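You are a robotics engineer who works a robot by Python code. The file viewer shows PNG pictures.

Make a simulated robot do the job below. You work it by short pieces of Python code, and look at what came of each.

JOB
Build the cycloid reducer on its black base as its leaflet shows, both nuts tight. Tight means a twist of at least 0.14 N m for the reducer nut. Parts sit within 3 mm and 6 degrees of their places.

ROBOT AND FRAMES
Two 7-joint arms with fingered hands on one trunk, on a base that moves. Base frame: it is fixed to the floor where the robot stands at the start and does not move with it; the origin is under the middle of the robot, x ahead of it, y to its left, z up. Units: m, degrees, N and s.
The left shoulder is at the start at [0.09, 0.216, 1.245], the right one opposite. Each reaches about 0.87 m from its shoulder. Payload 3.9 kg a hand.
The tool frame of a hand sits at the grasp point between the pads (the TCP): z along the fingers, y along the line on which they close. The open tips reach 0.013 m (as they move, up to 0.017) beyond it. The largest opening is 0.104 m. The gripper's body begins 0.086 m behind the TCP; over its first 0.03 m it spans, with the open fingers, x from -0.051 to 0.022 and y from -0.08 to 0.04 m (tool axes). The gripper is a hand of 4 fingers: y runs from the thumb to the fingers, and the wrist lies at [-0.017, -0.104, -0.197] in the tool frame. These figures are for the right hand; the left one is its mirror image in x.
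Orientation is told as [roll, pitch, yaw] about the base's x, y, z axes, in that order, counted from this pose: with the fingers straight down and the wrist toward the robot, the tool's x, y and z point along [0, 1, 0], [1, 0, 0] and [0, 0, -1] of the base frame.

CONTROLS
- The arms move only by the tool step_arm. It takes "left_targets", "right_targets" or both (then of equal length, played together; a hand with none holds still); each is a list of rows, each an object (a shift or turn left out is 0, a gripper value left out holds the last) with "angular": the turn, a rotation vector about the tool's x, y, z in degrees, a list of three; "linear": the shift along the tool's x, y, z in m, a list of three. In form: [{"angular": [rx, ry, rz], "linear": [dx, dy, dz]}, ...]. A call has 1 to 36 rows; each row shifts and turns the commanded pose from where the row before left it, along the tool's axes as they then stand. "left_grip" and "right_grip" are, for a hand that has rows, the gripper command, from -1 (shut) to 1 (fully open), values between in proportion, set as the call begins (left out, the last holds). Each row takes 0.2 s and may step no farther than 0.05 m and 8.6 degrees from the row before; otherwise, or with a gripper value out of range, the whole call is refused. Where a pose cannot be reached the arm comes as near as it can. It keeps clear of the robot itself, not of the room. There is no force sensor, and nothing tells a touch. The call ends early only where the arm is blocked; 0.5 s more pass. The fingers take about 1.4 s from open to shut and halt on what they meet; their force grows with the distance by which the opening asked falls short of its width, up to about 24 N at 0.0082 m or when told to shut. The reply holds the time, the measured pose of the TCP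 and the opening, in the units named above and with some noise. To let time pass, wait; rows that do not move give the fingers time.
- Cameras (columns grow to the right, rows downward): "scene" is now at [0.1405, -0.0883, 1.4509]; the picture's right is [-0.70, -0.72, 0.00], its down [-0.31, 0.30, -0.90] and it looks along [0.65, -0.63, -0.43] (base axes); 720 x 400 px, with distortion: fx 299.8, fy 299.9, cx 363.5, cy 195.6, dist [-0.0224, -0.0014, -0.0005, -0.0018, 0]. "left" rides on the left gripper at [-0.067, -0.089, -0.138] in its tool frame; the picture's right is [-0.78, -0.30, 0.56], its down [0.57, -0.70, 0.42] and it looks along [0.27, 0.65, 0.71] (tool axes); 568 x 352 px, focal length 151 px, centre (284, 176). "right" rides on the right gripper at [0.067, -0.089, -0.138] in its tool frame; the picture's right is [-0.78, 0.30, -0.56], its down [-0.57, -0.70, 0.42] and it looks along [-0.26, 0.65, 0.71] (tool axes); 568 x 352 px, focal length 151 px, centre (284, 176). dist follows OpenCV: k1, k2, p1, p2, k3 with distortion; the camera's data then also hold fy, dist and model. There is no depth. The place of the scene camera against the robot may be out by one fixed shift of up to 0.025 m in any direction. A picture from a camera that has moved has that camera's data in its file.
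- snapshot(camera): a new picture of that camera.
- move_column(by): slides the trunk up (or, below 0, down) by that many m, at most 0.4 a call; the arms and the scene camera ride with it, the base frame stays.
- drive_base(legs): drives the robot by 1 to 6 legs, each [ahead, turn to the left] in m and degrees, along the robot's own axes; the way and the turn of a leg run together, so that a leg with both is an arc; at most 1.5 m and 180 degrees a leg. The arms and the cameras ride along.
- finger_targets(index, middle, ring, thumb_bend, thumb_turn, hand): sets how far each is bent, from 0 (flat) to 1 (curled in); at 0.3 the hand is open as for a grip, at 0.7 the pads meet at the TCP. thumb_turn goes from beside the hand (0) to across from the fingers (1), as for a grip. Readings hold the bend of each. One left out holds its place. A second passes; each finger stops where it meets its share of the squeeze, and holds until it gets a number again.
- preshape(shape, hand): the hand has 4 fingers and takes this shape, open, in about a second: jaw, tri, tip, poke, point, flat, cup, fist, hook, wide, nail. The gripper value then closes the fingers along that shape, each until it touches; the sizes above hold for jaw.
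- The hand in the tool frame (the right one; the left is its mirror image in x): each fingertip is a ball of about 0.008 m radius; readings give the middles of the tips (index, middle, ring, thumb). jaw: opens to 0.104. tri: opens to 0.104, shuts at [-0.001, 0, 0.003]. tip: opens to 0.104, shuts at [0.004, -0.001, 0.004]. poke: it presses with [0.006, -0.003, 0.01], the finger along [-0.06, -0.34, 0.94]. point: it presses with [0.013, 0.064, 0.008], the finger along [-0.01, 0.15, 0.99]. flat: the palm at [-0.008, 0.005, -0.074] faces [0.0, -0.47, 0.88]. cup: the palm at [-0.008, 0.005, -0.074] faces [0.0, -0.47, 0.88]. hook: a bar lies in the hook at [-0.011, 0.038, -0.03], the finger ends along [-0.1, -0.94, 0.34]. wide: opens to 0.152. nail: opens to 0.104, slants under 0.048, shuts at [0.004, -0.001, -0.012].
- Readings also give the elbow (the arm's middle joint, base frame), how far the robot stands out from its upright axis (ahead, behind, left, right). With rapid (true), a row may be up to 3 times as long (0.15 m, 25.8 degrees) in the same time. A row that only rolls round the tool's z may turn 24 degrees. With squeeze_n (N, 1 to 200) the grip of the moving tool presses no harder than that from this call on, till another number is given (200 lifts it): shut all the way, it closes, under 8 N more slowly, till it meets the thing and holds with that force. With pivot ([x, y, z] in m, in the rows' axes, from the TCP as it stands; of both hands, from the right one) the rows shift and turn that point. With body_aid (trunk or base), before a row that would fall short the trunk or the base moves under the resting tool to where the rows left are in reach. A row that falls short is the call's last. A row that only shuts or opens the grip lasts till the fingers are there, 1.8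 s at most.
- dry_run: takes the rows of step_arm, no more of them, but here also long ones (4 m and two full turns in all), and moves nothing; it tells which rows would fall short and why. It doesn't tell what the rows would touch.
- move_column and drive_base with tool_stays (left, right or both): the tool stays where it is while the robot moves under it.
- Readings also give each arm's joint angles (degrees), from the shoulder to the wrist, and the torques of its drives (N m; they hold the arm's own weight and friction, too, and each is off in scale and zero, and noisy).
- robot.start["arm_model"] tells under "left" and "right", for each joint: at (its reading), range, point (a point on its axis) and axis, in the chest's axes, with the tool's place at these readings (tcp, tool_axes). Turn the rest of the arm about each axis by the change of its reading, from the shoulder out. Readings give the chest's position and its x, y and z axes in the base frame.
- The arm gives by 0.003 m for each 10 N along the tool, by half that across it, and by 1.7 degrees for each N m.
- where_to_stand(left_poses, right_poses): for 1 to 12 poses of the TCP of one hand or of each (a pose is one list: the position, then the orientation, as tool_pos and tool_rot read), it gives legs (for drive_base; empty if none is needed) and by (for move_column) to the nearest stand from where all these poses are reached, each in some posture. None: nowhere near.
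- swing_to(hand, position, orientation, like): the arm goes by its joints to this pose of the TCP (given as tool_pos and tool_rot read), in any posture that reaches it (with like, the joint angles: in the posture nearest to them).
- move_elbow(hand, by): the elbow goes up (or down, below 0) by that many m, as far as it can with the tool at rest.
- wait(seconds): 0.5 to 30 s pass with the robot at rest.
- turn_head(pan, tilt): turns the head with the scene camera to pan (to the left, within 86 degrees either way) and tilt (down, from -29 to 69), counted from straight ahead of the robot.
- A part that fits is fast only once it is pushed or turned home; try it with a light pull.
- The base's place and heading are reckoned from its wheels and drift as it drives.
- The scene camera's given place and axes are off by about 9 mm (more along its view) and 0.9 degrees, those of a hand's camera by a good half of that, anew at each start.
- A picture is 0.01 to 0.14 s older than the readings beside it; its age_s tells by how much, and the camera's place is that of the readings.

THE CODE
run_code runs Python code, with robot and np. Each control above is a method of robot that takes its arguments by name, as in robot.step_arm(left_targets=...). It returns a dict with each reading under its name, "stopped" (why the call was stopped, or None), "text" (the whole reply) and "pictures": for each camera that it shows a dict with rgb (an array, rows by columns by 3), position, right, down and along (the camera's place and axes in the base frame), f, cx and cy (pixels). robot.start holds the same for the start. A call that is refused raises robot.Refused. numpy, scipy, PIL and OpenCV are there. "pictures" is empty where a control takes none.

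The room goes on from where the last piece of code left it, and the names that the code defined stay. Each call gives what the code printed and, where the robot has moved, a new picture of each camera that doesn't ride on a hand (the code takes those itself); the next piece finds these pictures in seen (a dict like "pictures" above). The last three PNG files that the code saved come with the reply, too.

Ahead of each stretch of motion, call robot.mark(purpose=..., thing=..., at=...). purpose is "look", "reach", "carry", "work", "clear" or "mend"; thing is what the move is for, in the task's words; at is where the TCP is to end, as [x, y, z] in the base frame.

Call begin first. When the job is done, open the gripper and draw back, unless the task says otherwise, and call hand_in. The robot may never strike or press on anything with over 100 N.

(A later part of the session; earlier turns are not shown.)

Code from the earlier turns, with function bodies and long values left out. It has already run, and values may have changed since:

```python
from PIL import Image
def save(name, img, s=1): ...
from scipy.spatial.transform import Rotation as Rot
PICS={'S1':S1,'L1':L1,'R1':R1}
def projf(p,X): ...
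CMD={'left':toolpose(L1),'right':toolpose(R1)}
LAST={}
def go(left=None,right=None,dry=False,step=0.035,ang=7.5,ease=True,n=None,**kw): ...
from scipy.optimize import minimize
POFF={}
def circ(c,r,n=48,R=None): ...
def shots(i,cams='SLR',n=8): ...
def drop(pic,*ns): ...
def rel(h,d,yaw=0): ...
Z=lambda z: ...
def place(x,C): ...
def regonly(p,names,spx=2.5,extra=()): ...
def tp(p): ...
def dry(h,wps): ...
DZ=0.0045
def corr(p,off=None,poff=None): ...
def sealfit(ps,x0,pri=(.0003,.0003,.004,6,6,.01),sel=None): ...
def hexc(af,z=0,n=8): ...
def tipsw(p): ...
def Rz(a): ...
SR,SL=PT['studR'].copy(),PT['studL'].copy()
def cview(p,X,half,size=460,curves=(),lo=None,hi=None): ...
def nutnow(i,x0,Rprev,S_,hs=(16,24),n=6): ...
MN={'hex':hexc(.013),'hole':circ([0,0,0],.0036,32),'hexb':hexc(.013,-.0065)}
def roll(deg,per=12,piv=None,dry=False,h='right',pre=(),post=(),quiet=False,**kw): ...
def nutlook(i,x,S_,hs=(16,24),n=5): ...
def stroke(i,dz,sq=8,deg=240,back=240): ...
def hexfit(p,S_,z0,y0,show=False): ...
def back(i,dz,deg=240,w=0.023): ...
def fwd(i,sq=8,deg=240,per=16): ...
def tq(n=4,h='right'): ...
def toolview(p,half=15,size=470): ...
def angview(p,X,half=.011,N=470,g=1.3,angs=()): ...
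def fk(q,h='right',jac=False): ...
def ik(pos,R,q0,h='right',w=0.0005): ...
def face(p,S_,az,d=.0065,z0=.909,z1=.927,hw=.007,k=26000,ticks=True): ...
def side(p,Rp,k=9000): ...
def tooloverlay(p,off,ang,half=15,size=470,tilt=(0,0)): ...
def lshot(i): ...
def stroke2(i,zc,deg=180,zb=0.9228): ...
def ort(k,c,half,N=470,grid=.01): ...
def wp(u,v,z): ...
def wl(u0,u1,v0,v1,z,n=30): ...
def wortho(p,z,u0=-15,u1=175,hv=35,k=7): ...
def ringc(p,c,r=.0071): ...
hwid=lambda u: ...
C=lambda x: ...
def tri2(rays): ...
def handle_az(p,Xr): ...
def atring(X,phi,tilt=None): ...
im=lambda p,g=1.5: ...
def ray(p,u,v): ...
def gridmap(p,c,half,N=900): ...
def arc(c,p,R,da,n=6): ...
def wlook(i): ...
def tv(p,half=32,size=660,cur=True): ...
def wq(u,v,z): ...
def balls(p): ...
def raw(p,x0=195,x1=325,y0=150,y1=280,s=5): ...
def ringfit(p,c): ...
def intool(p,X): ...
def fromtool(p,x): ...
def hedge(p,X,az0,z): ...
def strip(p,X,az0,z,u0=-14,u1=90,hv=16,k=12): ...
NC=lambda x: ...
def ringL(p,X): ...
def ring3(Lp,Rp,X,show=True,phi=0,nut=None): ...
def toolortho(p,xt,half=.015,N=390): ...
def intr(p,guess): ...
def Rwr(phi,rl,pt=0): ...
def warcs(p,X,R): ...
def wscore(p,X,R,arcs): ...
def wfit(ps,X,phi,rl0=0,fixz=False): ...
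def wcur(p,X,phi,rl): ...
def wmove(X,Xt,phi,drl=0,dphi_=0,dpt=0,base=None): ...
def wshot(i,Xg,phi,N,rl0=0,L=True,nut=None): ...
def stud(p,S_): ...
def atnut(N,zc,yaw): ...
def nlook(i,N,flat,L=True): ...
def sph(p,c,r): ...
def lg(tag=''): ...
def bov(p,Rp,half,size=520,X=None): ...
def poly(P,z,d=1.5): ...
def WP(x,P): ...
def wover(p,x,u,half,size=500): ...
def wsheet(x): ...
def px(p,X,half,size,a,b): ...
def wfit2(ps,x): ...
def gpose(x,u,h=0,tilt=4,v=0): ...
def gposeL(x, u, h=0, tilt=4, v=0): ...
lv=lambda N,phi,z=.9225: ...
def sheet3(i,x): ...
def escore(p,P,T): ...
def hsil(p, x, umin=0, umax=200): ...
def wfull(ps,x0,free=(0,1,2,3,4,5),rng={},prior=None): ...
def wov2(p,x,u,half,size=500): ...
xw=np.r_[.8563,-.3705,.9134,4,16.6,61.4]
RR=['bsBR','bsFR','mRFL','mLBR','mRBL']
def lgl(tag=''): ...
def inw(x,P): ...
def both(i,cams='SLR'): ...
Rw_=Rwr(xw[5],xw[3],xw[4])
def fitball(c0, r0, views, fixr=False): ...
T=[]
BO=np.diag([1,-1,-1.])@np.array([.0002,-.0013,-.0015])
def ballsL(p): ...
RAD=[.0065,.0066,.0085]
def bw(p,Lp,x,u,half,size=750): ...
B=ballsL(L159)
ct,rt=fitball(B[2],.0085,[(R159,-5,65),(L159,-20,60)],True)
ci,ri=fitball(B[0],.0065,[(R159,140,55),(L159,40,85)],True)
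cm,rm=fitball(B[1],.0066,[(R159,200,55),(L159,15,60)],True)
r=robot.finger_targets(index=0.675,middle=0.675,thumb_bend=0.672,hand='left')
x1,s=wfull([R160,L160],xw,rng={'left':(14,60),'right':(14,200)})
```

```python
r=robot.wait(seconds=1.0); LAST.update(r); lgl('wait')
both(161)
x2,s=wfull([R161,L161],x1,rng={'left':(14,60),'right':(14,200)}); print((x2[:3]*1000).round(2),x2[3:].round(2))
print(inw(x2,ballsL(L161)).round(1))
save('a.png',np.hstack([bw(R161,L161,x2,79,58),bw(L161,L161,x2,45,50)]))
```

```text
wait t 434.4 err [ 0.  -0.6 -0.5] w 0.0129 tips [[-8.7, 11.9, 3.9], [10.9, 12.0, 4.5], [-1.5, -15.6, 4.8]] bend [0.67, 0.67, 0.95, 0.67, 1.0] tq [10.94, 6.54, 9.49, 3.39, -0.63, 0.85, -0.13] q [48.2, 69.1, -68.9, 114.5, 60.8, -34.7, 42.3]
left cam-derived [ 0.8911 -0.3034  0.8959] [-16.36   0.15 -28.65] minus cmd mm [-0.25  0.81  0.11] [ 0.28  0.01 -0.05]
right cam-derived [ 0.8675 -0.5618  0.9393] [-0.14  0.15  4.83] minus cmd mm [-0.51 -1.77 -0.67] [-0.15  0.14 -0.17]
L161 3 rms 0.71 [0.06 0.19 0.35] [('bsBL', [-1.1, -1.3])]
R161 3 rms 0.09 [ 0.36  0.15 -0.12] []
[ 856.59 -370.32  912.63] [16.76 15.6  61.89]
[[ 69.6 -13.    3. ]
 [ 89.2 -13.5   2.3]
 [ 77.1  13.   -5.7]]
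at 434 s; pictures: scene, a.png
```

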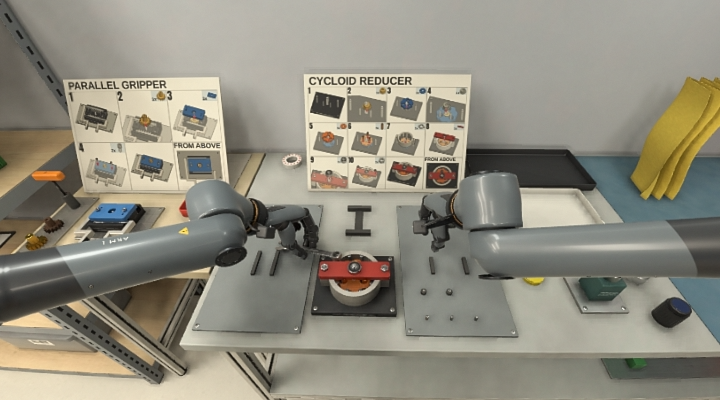

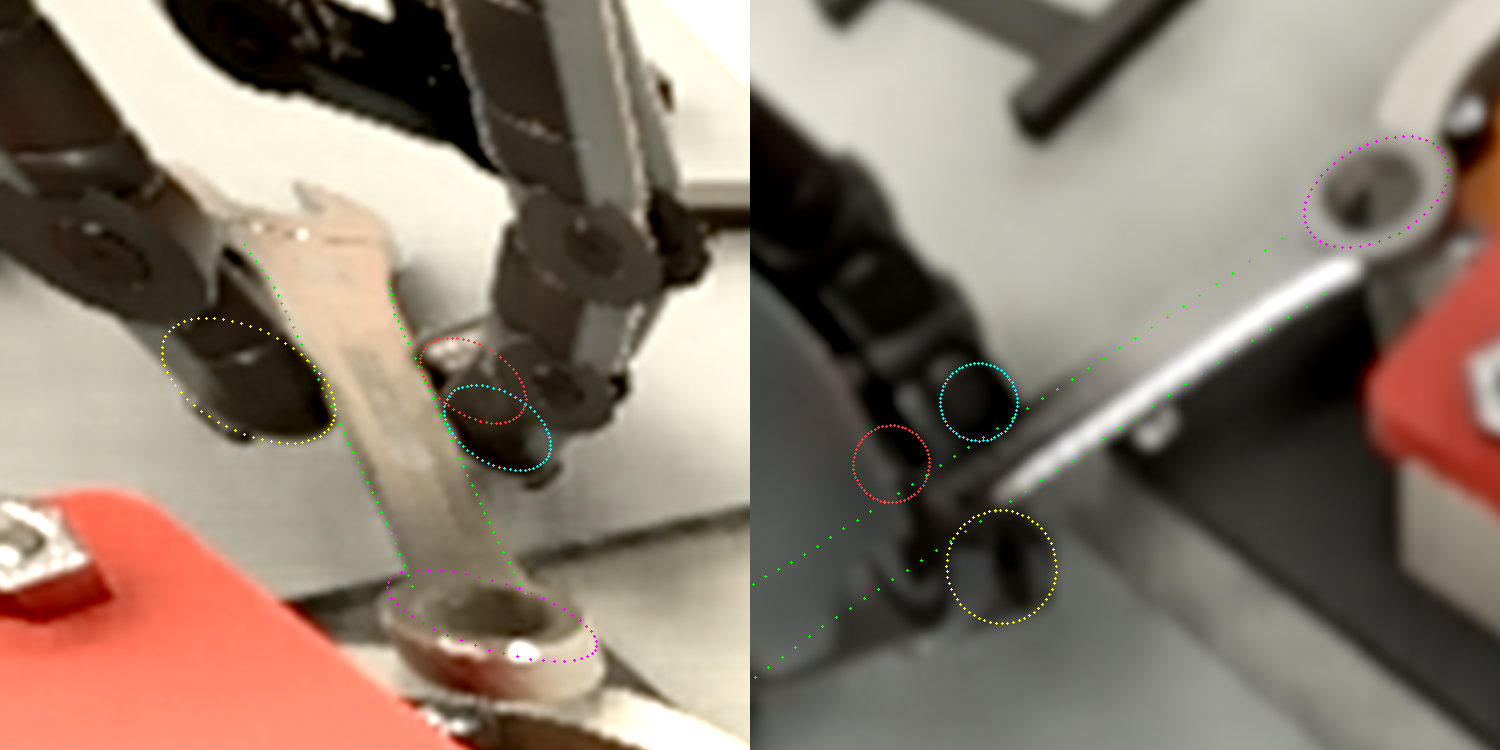

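```python
for rl in (-2,1,4,7):
    x0=x2.copy(); x0[3]=rl; x0[4]=16.5; x0[2]=.9133
    x3,s=wfull([R161,L161],x0,free=(0,1,2,4,5),rng={'left':(14,60),'right':(14,200)}); print(rl,(x3[:3]*1000).round(2),x3[3:].round(2),round(s,1),inw(x3,ballsL(L161)).round(1).tolist())
x0[3]=2; x3,s=wfull([R161,L161],x0,free=(0,1,2,4,5),rng={'left':(14,60),'right':(14,200)})
save('a.png',np.vstack([np.hstack([wov2(R161,x3,3,24),wov2(R159,xw,3,24),wov2(L161,x3,5,16)]),np.hstack([cview(R161,x3[:3],24,500),cview(R159,xw[:3],24,500),bw(R161,L161,x3,79,36,500)])]))
```

```text
-2 [ 856.06 -369.49  913.66] [-2.   16.61 62.17] 487.8 [[69.5, -13.0, -1.0], [89.1, -13.3, -1.5], [77.1, 14.4, -0.7]]
1 [ 856.05 -369.56  913.8 ] [ 1.   16.44 62.08] 491.0 [[69.6, -13.2, -0.6], [89.2, -13.5, -1.2], [77.1, 14.2, -1.8]]
4 [ 856.12 -369.59  913.85] [ 4.   16.26 62.01] 494.6 [[69.6, -13.3, -0.2], [89.2, -13.6, -0.8], [77.1, 14.0, -2.9]]
7 [ 856.16 -369.55  913.85] [ 7.   16.23 61.88] 484.4 [[69.6, -13.3, 0.4], [89.2, -13.7, -0.2], [77.0, 13.8, -3.7]]
at 434 s; pictures: a.png
```

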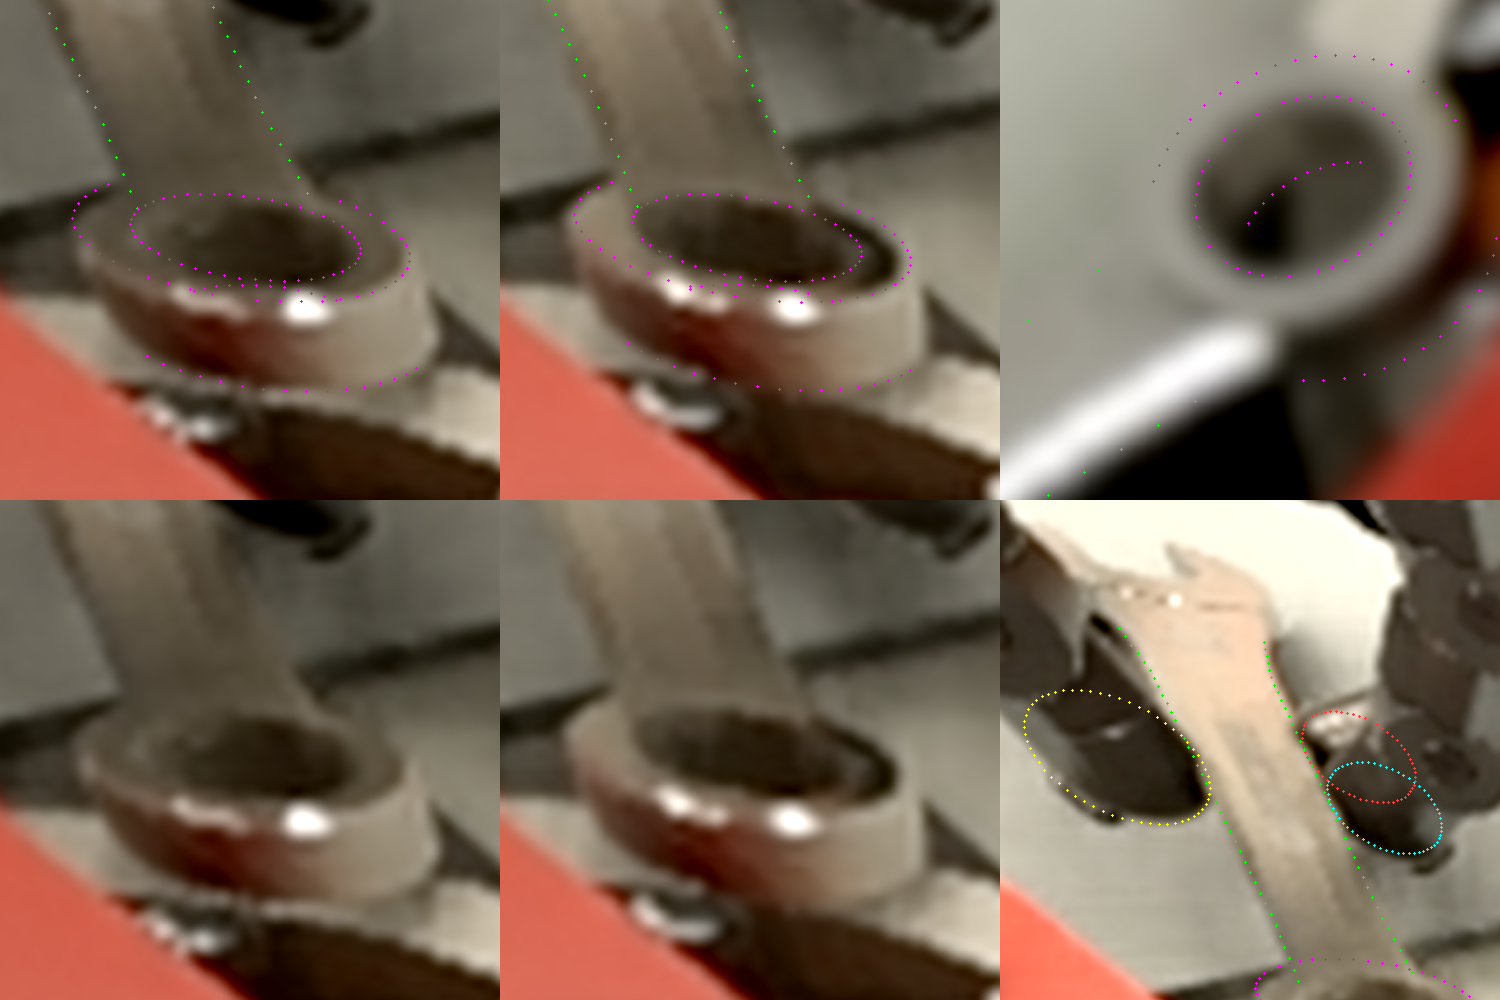

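```python
x0[3]=1; x161,s=wfull([R161,L161],x0,free=(0,1,2,4,5),rng={'left':(14,60),'right':(14,200)})
def wcarry(x,p1,p2):
    a,A=tp(p1);b,B=tp(p2); a=a-Z(DZ);b=b-Z(DZ); R=B@A.T@Rwr(x[5],x[3],x[4]); e=Rot.from_matrix(R).as_euler('xyz',degrees=True); return np.r_[b+B@A.T@(x[:3]-a),e]
def wtool(x,p):
    a,A=tp(p); R=np.diag([1,-1,-1.])@A.T@Rwr(x[5],x[3],x[4]); return np.r_[A.T@(x[:3]-a+Z(DZ))*1000,Rot.from_matrix(R).as_euler('xyz',degrees=True)].round(2)
print(wtool(x161,L161))
robot.mark(purpose='carry',thing='wrench',at=list(map(float,CMD['left'][0]+Z(.008))))
go(left=[rel('left',[0,0,.008])],step=0.004,quiet=True); lgl('lift')
both(162)
xp=wcarry(x161,L161,L162); x162,s=wfull([R162,L162],xp,free=(0,1,2,4,5),rng={'left':(14,60),'right':(14,200)}); print((xp[:3]*1000).round(2),xp[3:].round(2),(x162[:3]*1000).round(2),x162[3:].round(2),wtool(x162,L162))
print(inw(x162,ballsL(L162)).round(1))
def rawL(p,x0=255,x1=385,y0=150,y1=265,s=5): return np.array(Image.fromarray(np.ascontiguousarray(im(p,1.3)[y0:y1,x0:x1])).resize(((x1-x0)*s,(y1-y0)*s),Image.LANCZOS))
save('a.png',np.hstack([bw(R162,L162,x162,79,58),bw(L162,L162,x162,45,50)]))
save('b.png',np.hstack([rawL(L161),rawL(L162)]))
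```

```text
[-78.25   0.91   0.     0.65   0.09   0.68]
lift t 435.7 err [ 1.1 -0.6  0.9] w 0.013 tips [[-8.7, 11.9, 3.9], [10.8, 12.3, 5.4], [-1.8, -15.9, 3.8]] bend [0.67, 0.67, 0.95, 0.67, 1.0] tq [12.03, 7.1, 11.17, 2.8, -0.6, 1.04, -0.15] q [48.8, 69.7, -68.5, 115.3, 61.7, -35.3, 42.2]
left cam-derived [ 0.8921 -0.3025  0.9038] [-1.636e+01  1.000e-02 -2.859e+01] minus cmd mm [0.7  1.74 0.03] [ 0.22 -0.11  0.01]
right cam-derived [ 0.8675 -0.5616  0.9394] [-0.15  0.15  4.84] minus cmd mm [-0.51 -1.57 -0.57] [-0.16  0.14 -0.16]
L162 4 rms 0.17 [-0.88 -0.3   0.41] []
R162 3 rms 0.11 [ 0.35  0.15 -0.1 ] []
[ 855.99 -369.2   921.77] [ 0.88 16.48 62.11] [ 856.1  -367.68  924.8 ] [ 0.88 20.55 61.43] [-7.778e+01  2.800e-01 -3.290e+00  8.500e-01  4.160e+00  2.000e-02]
[[ 69.7 -13.    1. ]
 [ 89.3 -13.4   1. ]
 [ 76.6  14.8   1.2]]
at 436 s; pictures: scene, a.png, b.png
```

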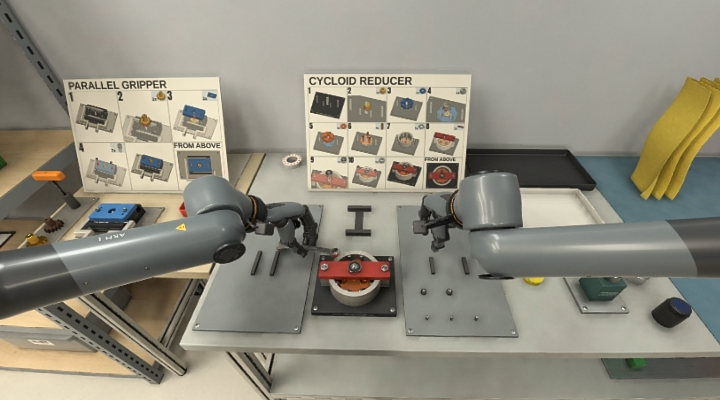

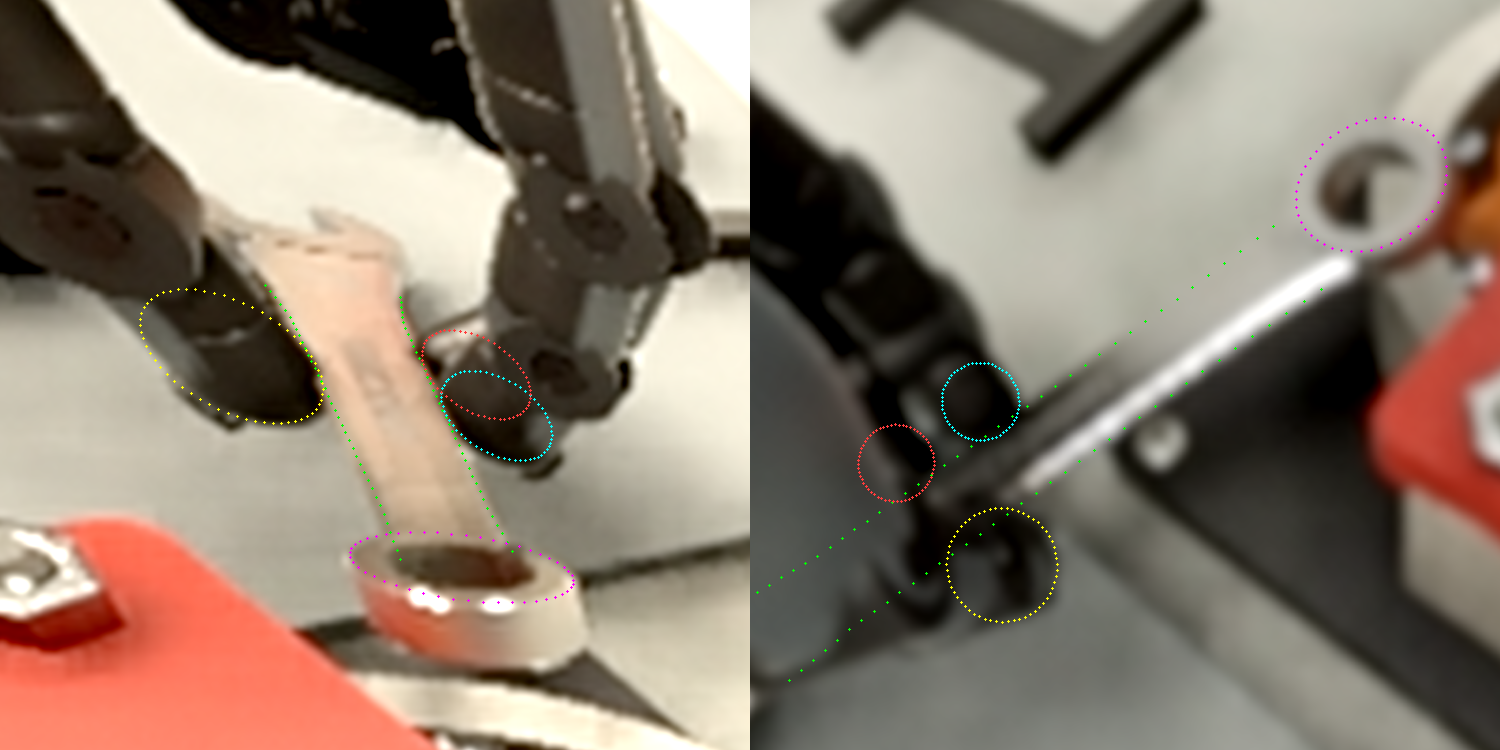

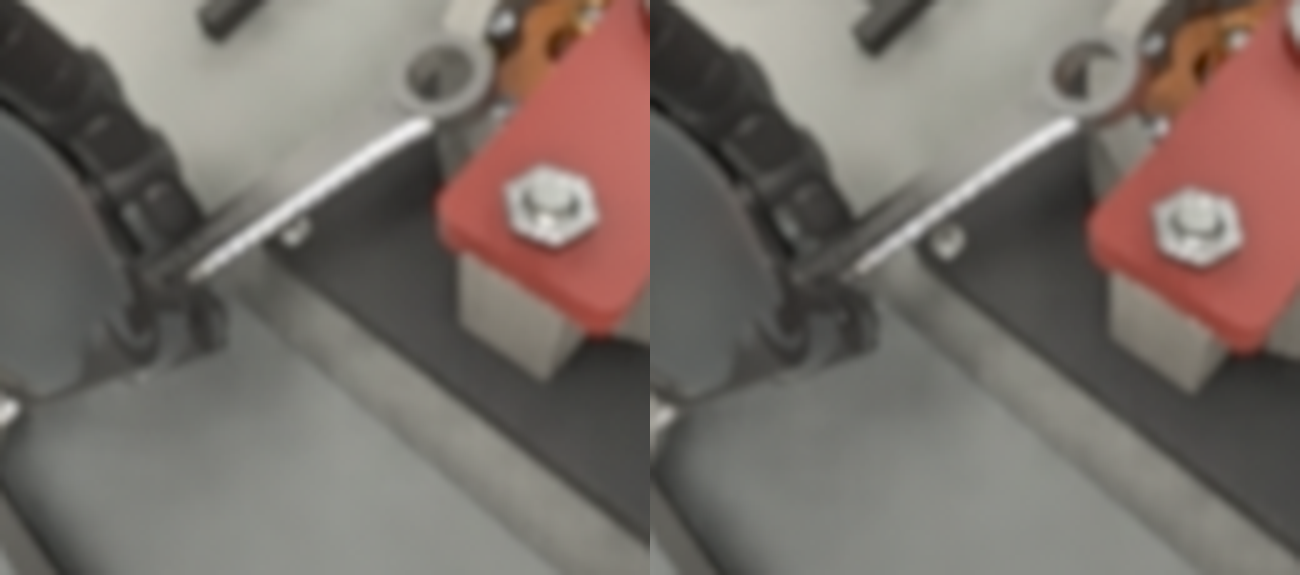

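```python
robot.mark(purpose='mend',thing='wrench',at=list(map(float,CMD['left'][0]-Z(.008))))
go(left=[rel('left',[0,0,-.0078])],step=0.004,quiet=True); lgl('down')
r=robot.finger_targets(index=0.71,middle=0.71,thumb_bend=0.71,hand='left'); LAST.update(r); lgl('squeeze')
both(163)
xp=wcarry(x161,L161,L163); x163,s=wfull([R163,L163],xp,free=(0,1,2,4,5),rng={'left':(14,60),'right':(14,200)}); print((x163[:3]*1000).round(2),x163[3:].round(2),wtool(x163,L163))
print(inw(x163,ballsL(L163)).round(1))
save('a.png',np.hstack([bw(R163,L163,x163,79,58),bw(L163,L163,x163,45,50)]))
```

```text
down t 436.4 err [1.3 1.3 0.2] w 0.0129 tips [[-8.7, 11.9, 3.9], [10.8, 12.3, 5.4], [-1.8, -15.9, 3.8]] bend [0.67, 0.67, 0.95, 0.67, 1.0] tq [11.07, 6.73, 10.0, 3.02, -0.67, 1.16, -0.07] q [48.1, 69.2, -68.8, 114.6, 61.0, -34.7, 42.1]
squeeze t 437.2 err [1.1 1.5 0.3] w 0.0117 tips [[-8.7, 11.9, 3.9], [11.2, 11.4, 3.9], [-1.3, -13.2, 3.5]] bend [0.66, 0.67, 0.95, 0.68, 1.0] tq [11.1, 6.29, 9.97, 3.08, -0.72, 1.14, -0.07] q [48.1, 69.3, -68.8, 114.6, 61.0, -34.7, 42.0]
left cam-derived [ 0.8902 -0.3027  0.8978] [-16.38   0.07 -28.55] minus cmd mm [-1.17  1.54  1.82] [ 0.23 -0.04  0.05]
right cam-derived [ 0.8674 -0.5616  0.9393] [-0.14  0.15  4.84] minus cmd mm [-0.6  -1.57 -0.66] [-0.16  0.14 -0.16]
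L163 4 rms 1.34 [ 0.28  0.71 -0.85] [('bsBL', [1.0, 3.6])]
R163 3 rms 0.1 [ 0.4   0.14 -0.08] []
[ 855.83 -368.67  913.27] [ 0.94 16.48 61.86] [-78.05   1.43   1.21   0.74   0.13   0.38]
[[ 69.5 -12.3   0.6]
 [ 89.4 -11.9   0.7]
 [ 77.   12.8   0.7]]
at 437 s; pictures: scene, a.png
```

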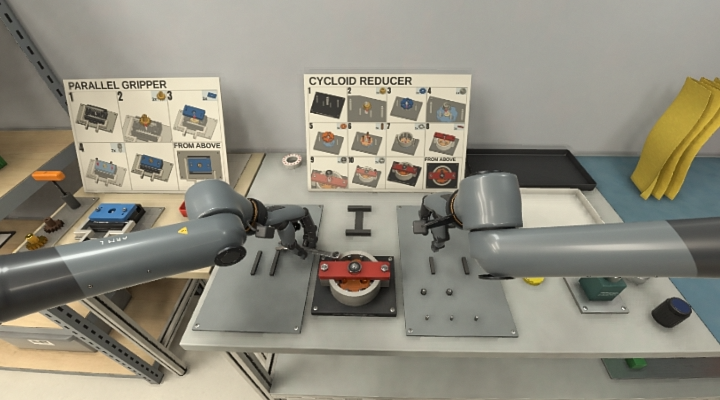

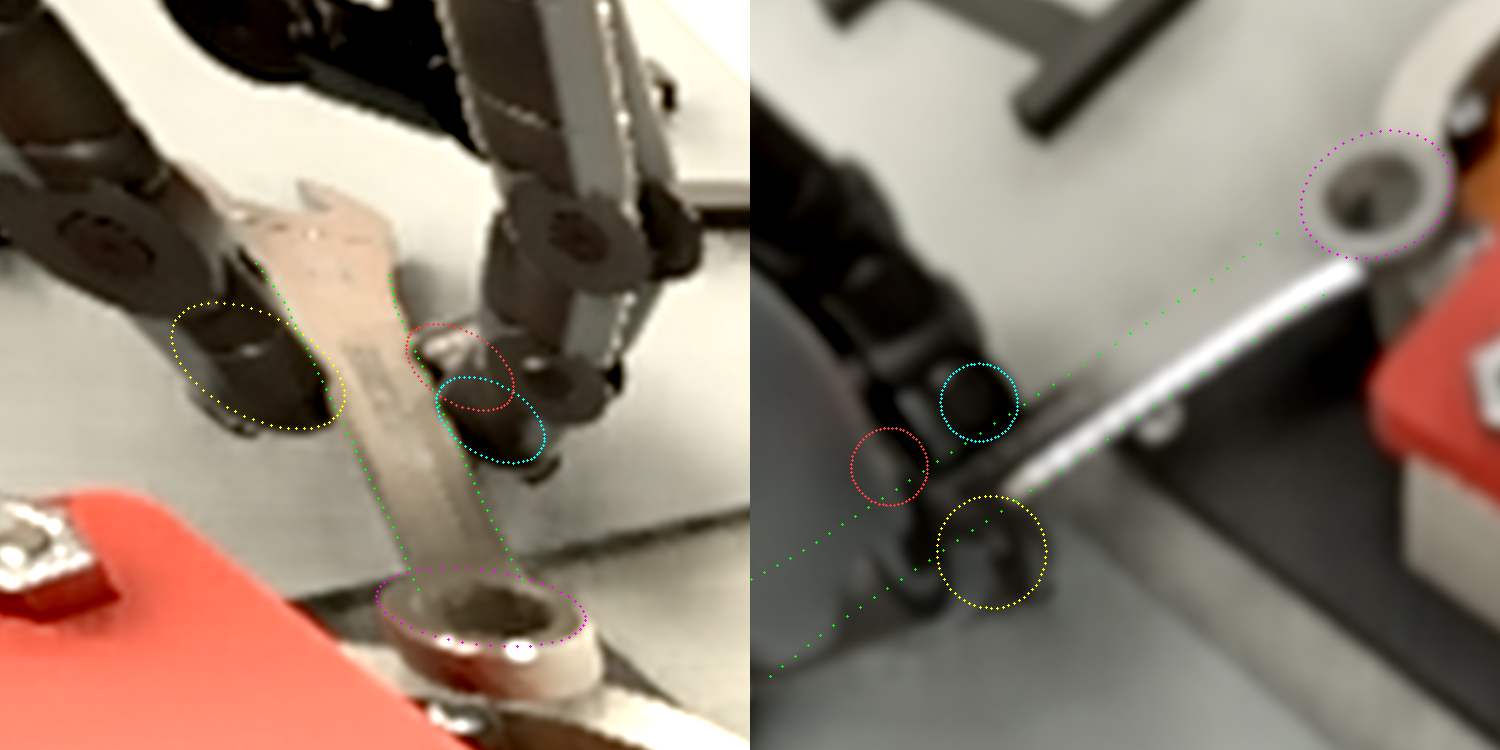

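```python
LR=['bsFL','bsFR','bsBR','mLFR','mRFL','mRFR','mLFL']
def both(i,cams='SLR',ln=None):
    ps=shots(i,cams,8); regonly(PICS['L%d'%i],ln or LR); regonly(PICS['R%d'%i],RR); return ps
drop('L163','bsBL'); POFF['L163']=np.zeros(6); regonly(L163,LR)
x163,s=wfull([R163,L163],x163,free=(0,1,2,4,5),rng={'left':(14,60),'right':(14,200)}); print(wtool(x163,L163),inw(x163,ballsL(L163)).round(1).tolist())
robot.mark(purpose='carry',thing='wrench',at=list(map(float,CMD['left'][0]+Z(.010))))
go(left=[rel('left',[0,0,.010])],step=0.004,quiet=True); lgl('lift')
both(164)
xp=wcarry(x163,L163,L164); x164,s=wfull([R164,L164],xp,free=(0,1,2,4,5),rng={'left':(14,60),'right':(14,200)}); print((x164[:3]*1000).round(2),x164[3:].round(2),wtool(x164,L164))
print(inw(x164,ballsL(L164)).round(1))
save('a.png',np.hstack([bw(R164,L164,x164,79,58),bw(L164,L164,x164,45,50)]))
save('b.png',np.hstack([rawL(L163),rawL(L164)]))
```

```text
L163 3 rms 0.25 [ 0.46  0.79 -0.35] []
[-78.21   1.33   1.62   0.74   0.13   0.41] [[69.6, -12.4, 1.0], [89.5, -12.1, 1.1], [77.2, 12.6, 1.1]]
lift t 438.4 err [ 0.4 -0.  -1.8] w 0.0121 tips [[-7.7, 12.7, 6.0], [10.3, 11.0, 3.9], [-1.3, -13.2, 3.5]] bend [0.66, 0.67, 0.95, 0.68, 1.0] tq [11.94, 6.39, 10.85, 3.53, -0.6, 1.16, -0.2] q [48.8, 69.8, -68.2, 115.5, 61.8, -35.6, 42.3]
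left cam-derived [ 0.8905 -0.3036  0.9057] [-16.34   0.2  -28.54] minus cmd mm [-0.93  0.59 -0.27] [0.32 0.06 0.06]
right cam-derived [ 0.8675 -0.5617  0.9393] [-0.14  0.15  4.84] minus cmd mm [-0.5  -1.67 -0.66] [-0.16  0.14 -0.16]
L164 3 rms 0.25 [0.32 0.2  0.06] []
R164 3 rms 0.1 [ 0.4   0.13 -0.15] []
[ 858.76 -374.44  920.09] [ 1.07 17.07 64.02] [-79.85   5.72   3.82   0.16   0.75   2.4 ]
[[ 72.  -11.3   1.8]
 [ 90.  -10.4   4.1]
 [ 79.4  14.3   4.3]]
at 438 s; pictures: scene, a.png, b.png
```

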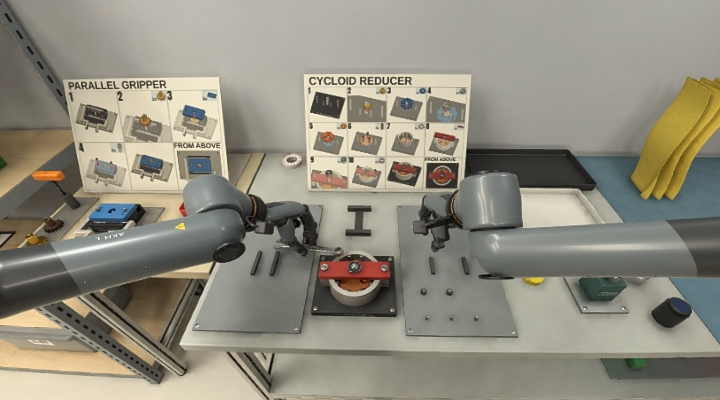

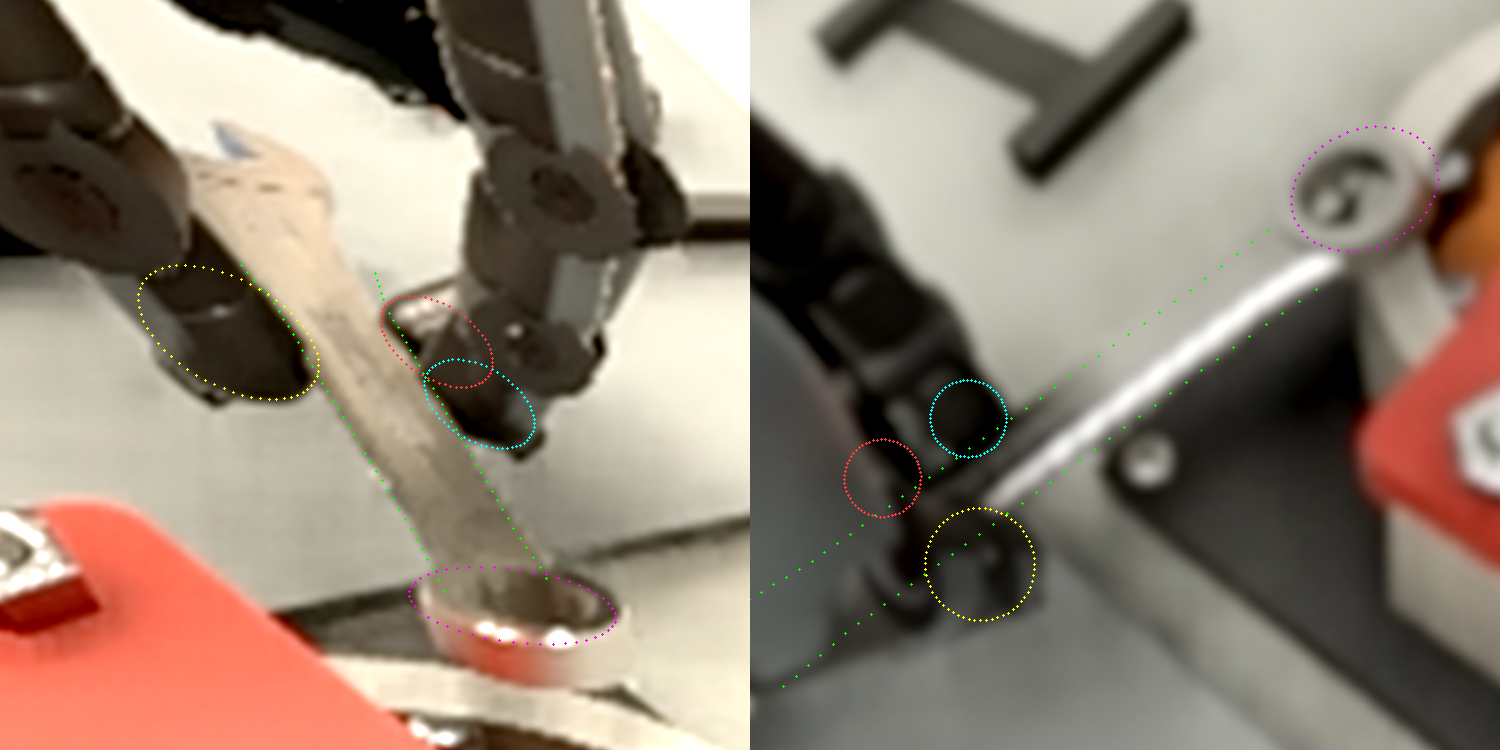

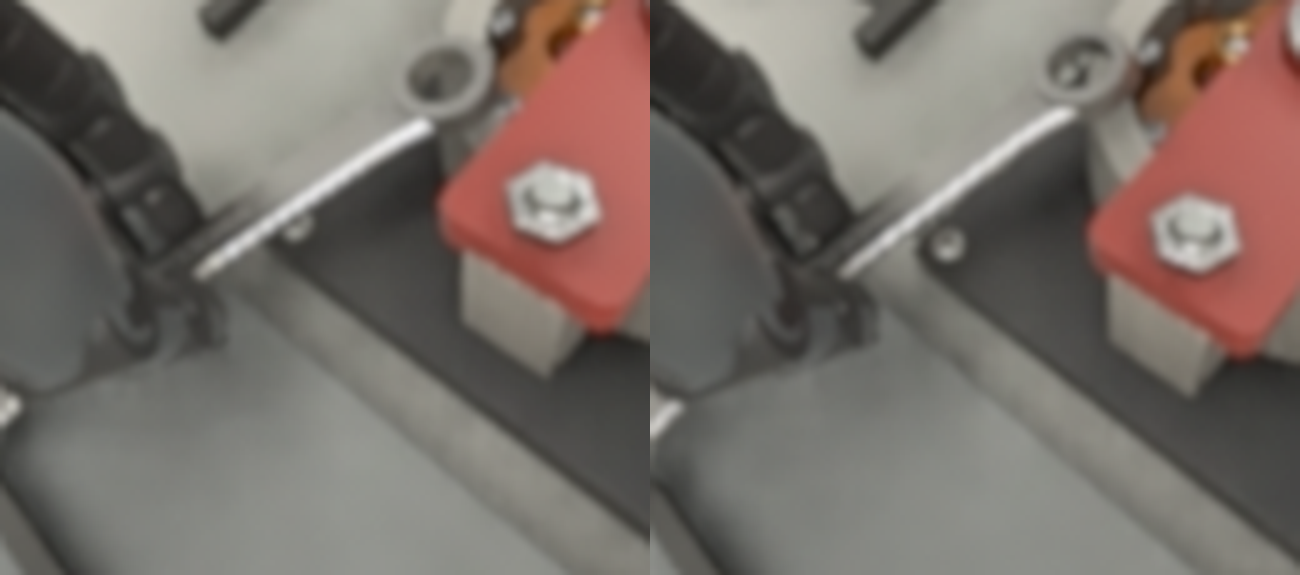

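```python
def wbest(ps,xp,dl=(-4,0,4,7),dps=(0,),rolls=None,rng={'left':(14,60),'right':(14,200)},piv=78):
    out=[]
    for da in dl:
      for dp in dps:
        x0=xp.copy(); g=WP(xp,[[piv/1000,0,0]])[0]; x0[5]+=da; x0[4]+=dp; x0[:3]+=g-WP(x0,[[piv/1000,0,0]])[0]
        out.append(wfull(ps,x0,free=(0,1,2,4,5),rng=rng))
    x,s=max(out,key=lambda o:o[1]); x,s=wfull(ps,x,rng=rng,prior=lambda y:.15*(y[3]-xp[3])**2); return x,s
x164,s=wbest([R164,L164,S164],xp,dl=(3,5,7),dps=(-1,1.5)); print((x164[:3]*1000).round(2),x164[3:].round(2),wtool(x164,L164),s)
print(inw(x164,ballsL(L164)).round(1))
save('a.png',np.hstack([bw(R164,L164,x164,79,58),bw(L164,L164,x164,45,50)]))
save('b.png',np.hstack([wov2(R164,x164,3,24),wov2(R164,x164,140,24),wov2(S164,x164,80,40)]))
```

```text
[ 861.01 -373.54  920.21] [ 4.23 15.46 65.81] [-78.1    7.27   3.16   2.82  -0.82   4.15] 632.1123147874617
[[ 69.9 -12.1  -0.3]
 [ 88.  -11.6   1.6]
 [ 78.1  13.4   0.9]]
at 438 s; pictures: a.png, b.png
```

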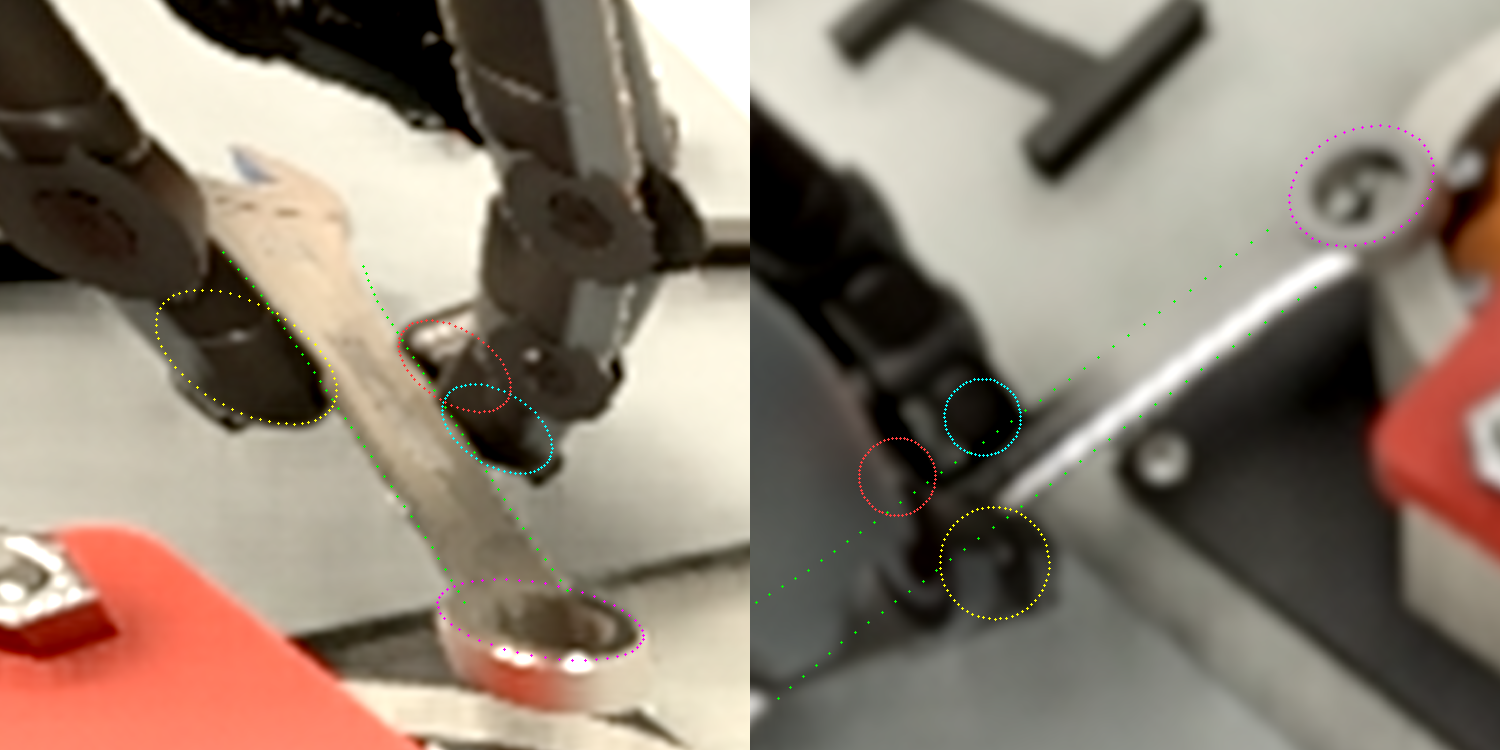

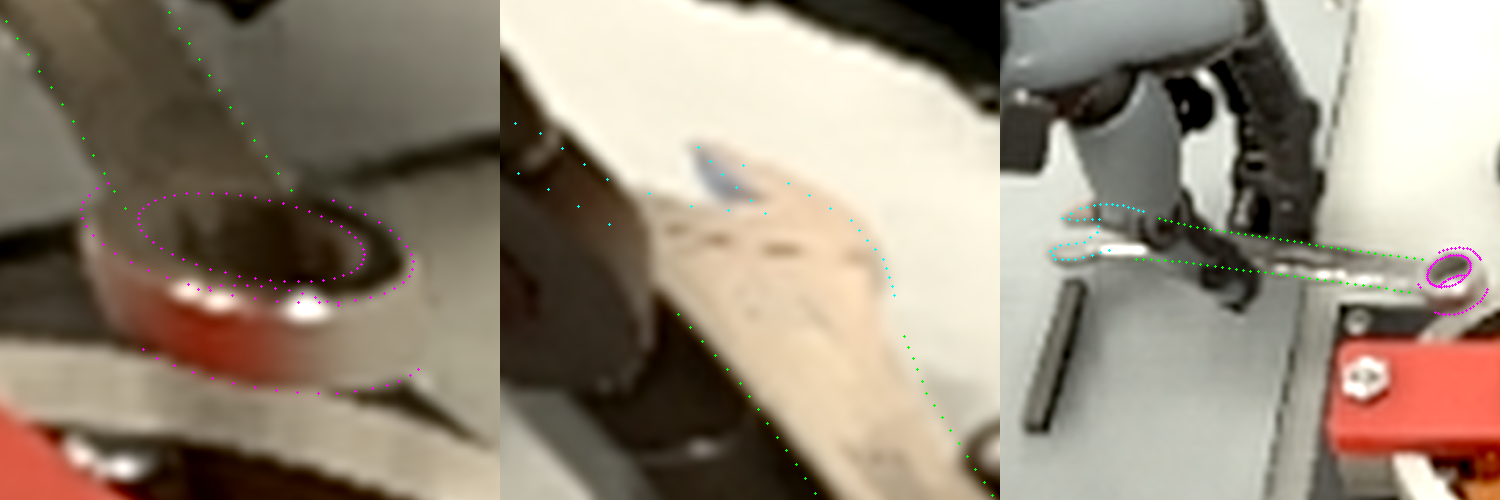

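```python
def whand(x,xt,base=None,h='left'):
    dR=Rwr(xt[5],xt[3],xt[4])@Rwr(x[5],x[3],x[4]).T; p,R=base or CMD[h]
    return (np.array(xt[:3])+Z(DZ)+dR@(p-Z(DZ)-x[:3]),dR@R)
PH=39.5
W=[whand(x164,np.r_[.860,-.372,.932,3,11,64]),whand(x164,np.r_[.843,-.361,.939,1,4,52]),whand(x164,np.r_[SL[:2],.936,0,0,PH])]
if dry('left',W+[whand(x164,np.r_[SL[:2],.9228,0,0,f]) for f in (PH,10,-20,-50)]):
    robot.mark(purpose='carry',thing='wrench',at=list(map(float,W[-1][0])))
    go(left=W,step=0.012,ang=4,quiet=True); lgl('hover')
    both(165,ln=LR+['bsBL'])
    xp=wcarry(x164,L164,L165); x165,s=wbest([R165,L165,S165],xp,dl=(-2,0,2),dps=(-1,1)); print(((x165[:3]-SL)*1000).round(2),x165[3:].round(2),wtool(x165,L165),s)
    print(inw(x165,ballsL(L165)).round(1))
    save('a.png',np.hstack([bw(R165,L165,x165,40,75),bw(L165,L165,x165,40,55)]))
    save('b.png',np.hstack([wov2(R165,x165,0,30),wov2(L165,x165,0,18),wov2(S165,x165,60,45)]))
```

```text
every row is in reach
hover t 440.7 err [-2.4 -0.4  0.8] w 0.0123 tips [[-7.7, 12.7, 6.0], [10.3, 11.0, 3.9], [-1.3, -13.2, 3.5]] bend [0.66, 0.67, 0.95, 0.68, 1.0] tq [11.89, 5.75, 11.06, 1.9, -0.57, 1.03, -0.17] q [56.1, 74.5, -69.4, 120.0, 75.1, -36.9, 8.1]
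left cam-derived [ 0.88   -0.2987  0.9431] [ -0.93  -2.87 -54.87] minus cmd mm [-2.5  -0.39  0.58] [ 0.11  0.14 -0.12]
right cam-derived [ 0.8675 -0.5617  0.9393] [-0.14  0.15  4.84] minus cmd mm [-0.5  -1.67 -0.66] [-0.16  0.14 -0.16]
L165 3 rms 0.48 [ 0.5   0.65 -0.  ] []
R165 3 rms 0.09 [ 0.28  0.18 -0.08] []
[-1.53 -0.32 14.66] [-5.500e-01 -3.000e-02  3.977e+01] [-77.66   7.47   2.84   2.24  -1.15   4.63] 614.0064702077728
[[ 69.3 -12.4  -1.1]
 [ 87.4 -12.1   0.7]
 [ 77.8  13.    0.3]]
at 441 s; pictures: scene, a.png, b.png
```

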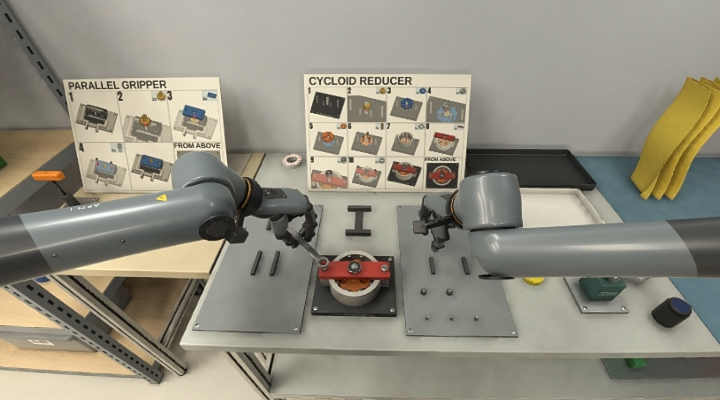

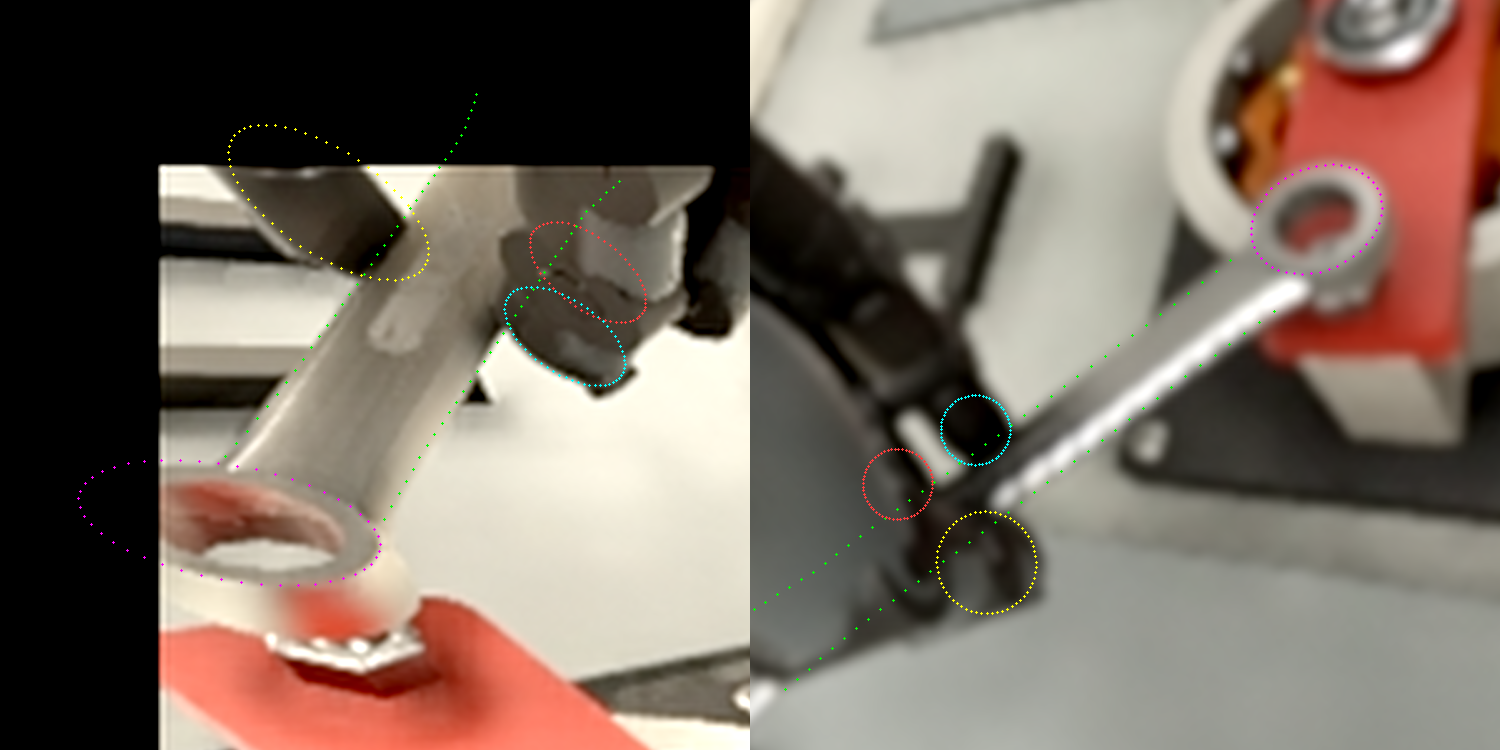

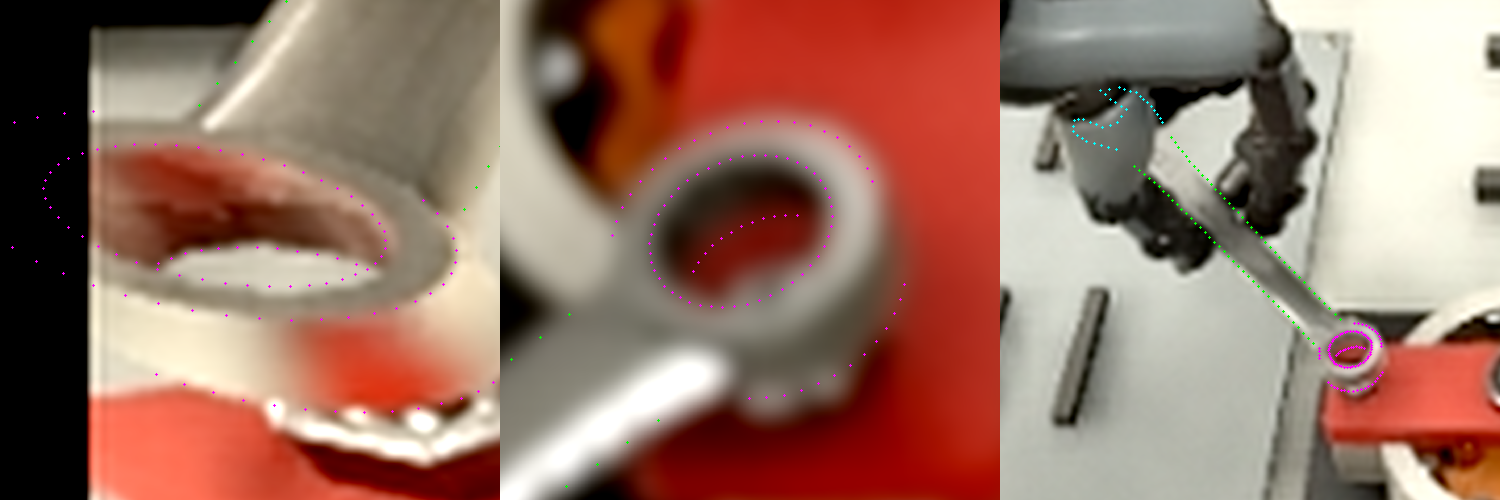

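```python
def nutuv(p,N,flat,ch=None):
    """image offset of the nut from where the model puts it (edge fit of the hex top)"""
    H=hexc(.013,0,8); T=np.roll(H,-1,0)-H; T/=np.linalg.norm(T,axis=1)[:,None]; m=np.arange(48)%8!=0
    q=corr(p); o=q['position']; d=N-o; L_=np.linalg.norm(d); d/=L_; a=np.cross(d,[0,0,1]); a/=np.linalg.norm(a); b=np.cross(a,d)
    def f(v): R=Rz(flat+v[2]); return -escore(p,N+(v[0]*a+v[1]*b)/1000+H[m]@R.T,T[m]@R.T)
    s=min((minimize(f,v,method='Nelder-Mead',options={'initial_simplex':np.r_[[v],v+np.diag([.3,.3,2])]}) for v in ([0,0,0],[.5,.5,0],[-.5,.5,0],[.5,-.5,0],[-.5,-.5,0])),key=lambda s:s.fun)
    X=N+(s.x[0]*a+s.x[1]*b)/1000; return X,s.x,-s.fun
NL=np.r_[SL[:2],.9200]; NR=np.r_[SR[:2],.9200]
for p in (R157,R161,R163,R164,L161,L163,L164):
    X,v,s=nutuv(p,NL,-20.5); print(p['name'],v.round(2),round(s),(projf(corr(p),X)-projf(corr(p),NL))[0].round(2))
T_=whand(x165,np.r_[NL[:2]+[.0002,0],.9305,0,0,PH])
robot.mark(purpose='work',thing='left nut',at=list(map(float,T_[0])))
go(left=[T_],n=3,quiet=True); lgl('low')
both(166,ln=LR+['bsBL'])
xp=wcarry(x165,L165,L166); x166,s=wbest([R166,L166],xp,dl=(-1,1)); print(((x166[:3]-NL)*1000).round(2),x166[3:].round(2),wtool(x166,L166),s)
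NH=place(np.r_[NL,0,0,-20.5],MN['hex'])
def wn(p,x,half,N,flat,size=750,ov=True):
    R=Rwr(x[5],x[3],x[4]); return cview(p,x[:3]-Z(.005),half,size,[np.vstack([x[:3]+(D*r+[0,0,z])@R.T for D,r,z in warcs(p,x[:3],R)]),place(np.r_[N,0,0,flat],MN['hex']),circ(np.r_[N[:2],.9228],.0032,24),WP(x,hsil(p,x))] if ov else [])
def sheetn(i,x,N,flat,hr=36):
    Lp,Rp=PICS['L%d'%i],PICS['R%d'%i]; save('a.png',np.vstack([np.hstack([wn(Rp,x,hr,N,flat,700,o),wn(Lp,x,16,N,flat,700,o)]) for o in (True,False)]))
sheetn(166,x166,NL,-20.5)
```

```text
R157 [-0.11 -0.89  1.08] 84 [0.77 1.35]
R161 [-0.05 -1.03  0.33] 83 [1.08 1.57]
R163 [-0.1  -0.92  0.71] 81 [0.83 1.41]
R164 [-0.14 -0.9   1.43] 84 [0.71 1.38]
L161 [ 0.1  -0.01 -2.18] 82 [0.13 0.04]
L163 [ 0.27  0.03 -1.36] 80 [0.35 0.03]
L164 [ 0.35 -0.23 -1.88] 81 [0.39 0.34]
low t 441.8 err [-0.7 -0.6  1. ] w 0.0123 tips [[-7.7, 12.7, 6.0], [10.3, 11.0, 3.9], [-1.3, -13.2, 3.5]] bend [0.66, 0.67, 0.95, 0.68, 1.0] tq [11.15, 5.98, 10.63, 1.8, -0.66, 1.29, -0.15] q [55.7, 73.6, -69.8, 119.1, 74.4, -36.6, 8.0]
left cam-derived [ 0.8827 -0.298   0.9353] [ -1.    -2.79 -54.94] minus cmd mm [-1.78  0.3  -0.28] [-0.27 -0.11  0.08]
right cam-derived [ 0.8674 -0.5617  0.9394] [-0.14  0.15  4.83] minus cmd mm [-0.6  -1.67 -0.56] [-0.16  0.14 -0.17]
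L166 3 rms 0.42 [ 0.35 -0.2   0.4 ] []
R166 3 rms 0.09 [ 0.38  0.17 -0.11] []
[ 0.9  -0.46 10.24] [-0.4  -0.15 39.91] [-77.68   7.44   2.76   2.33  -1.38   4.83] 508.42173157958086
at 442 s; pictures: scene, a.png
```

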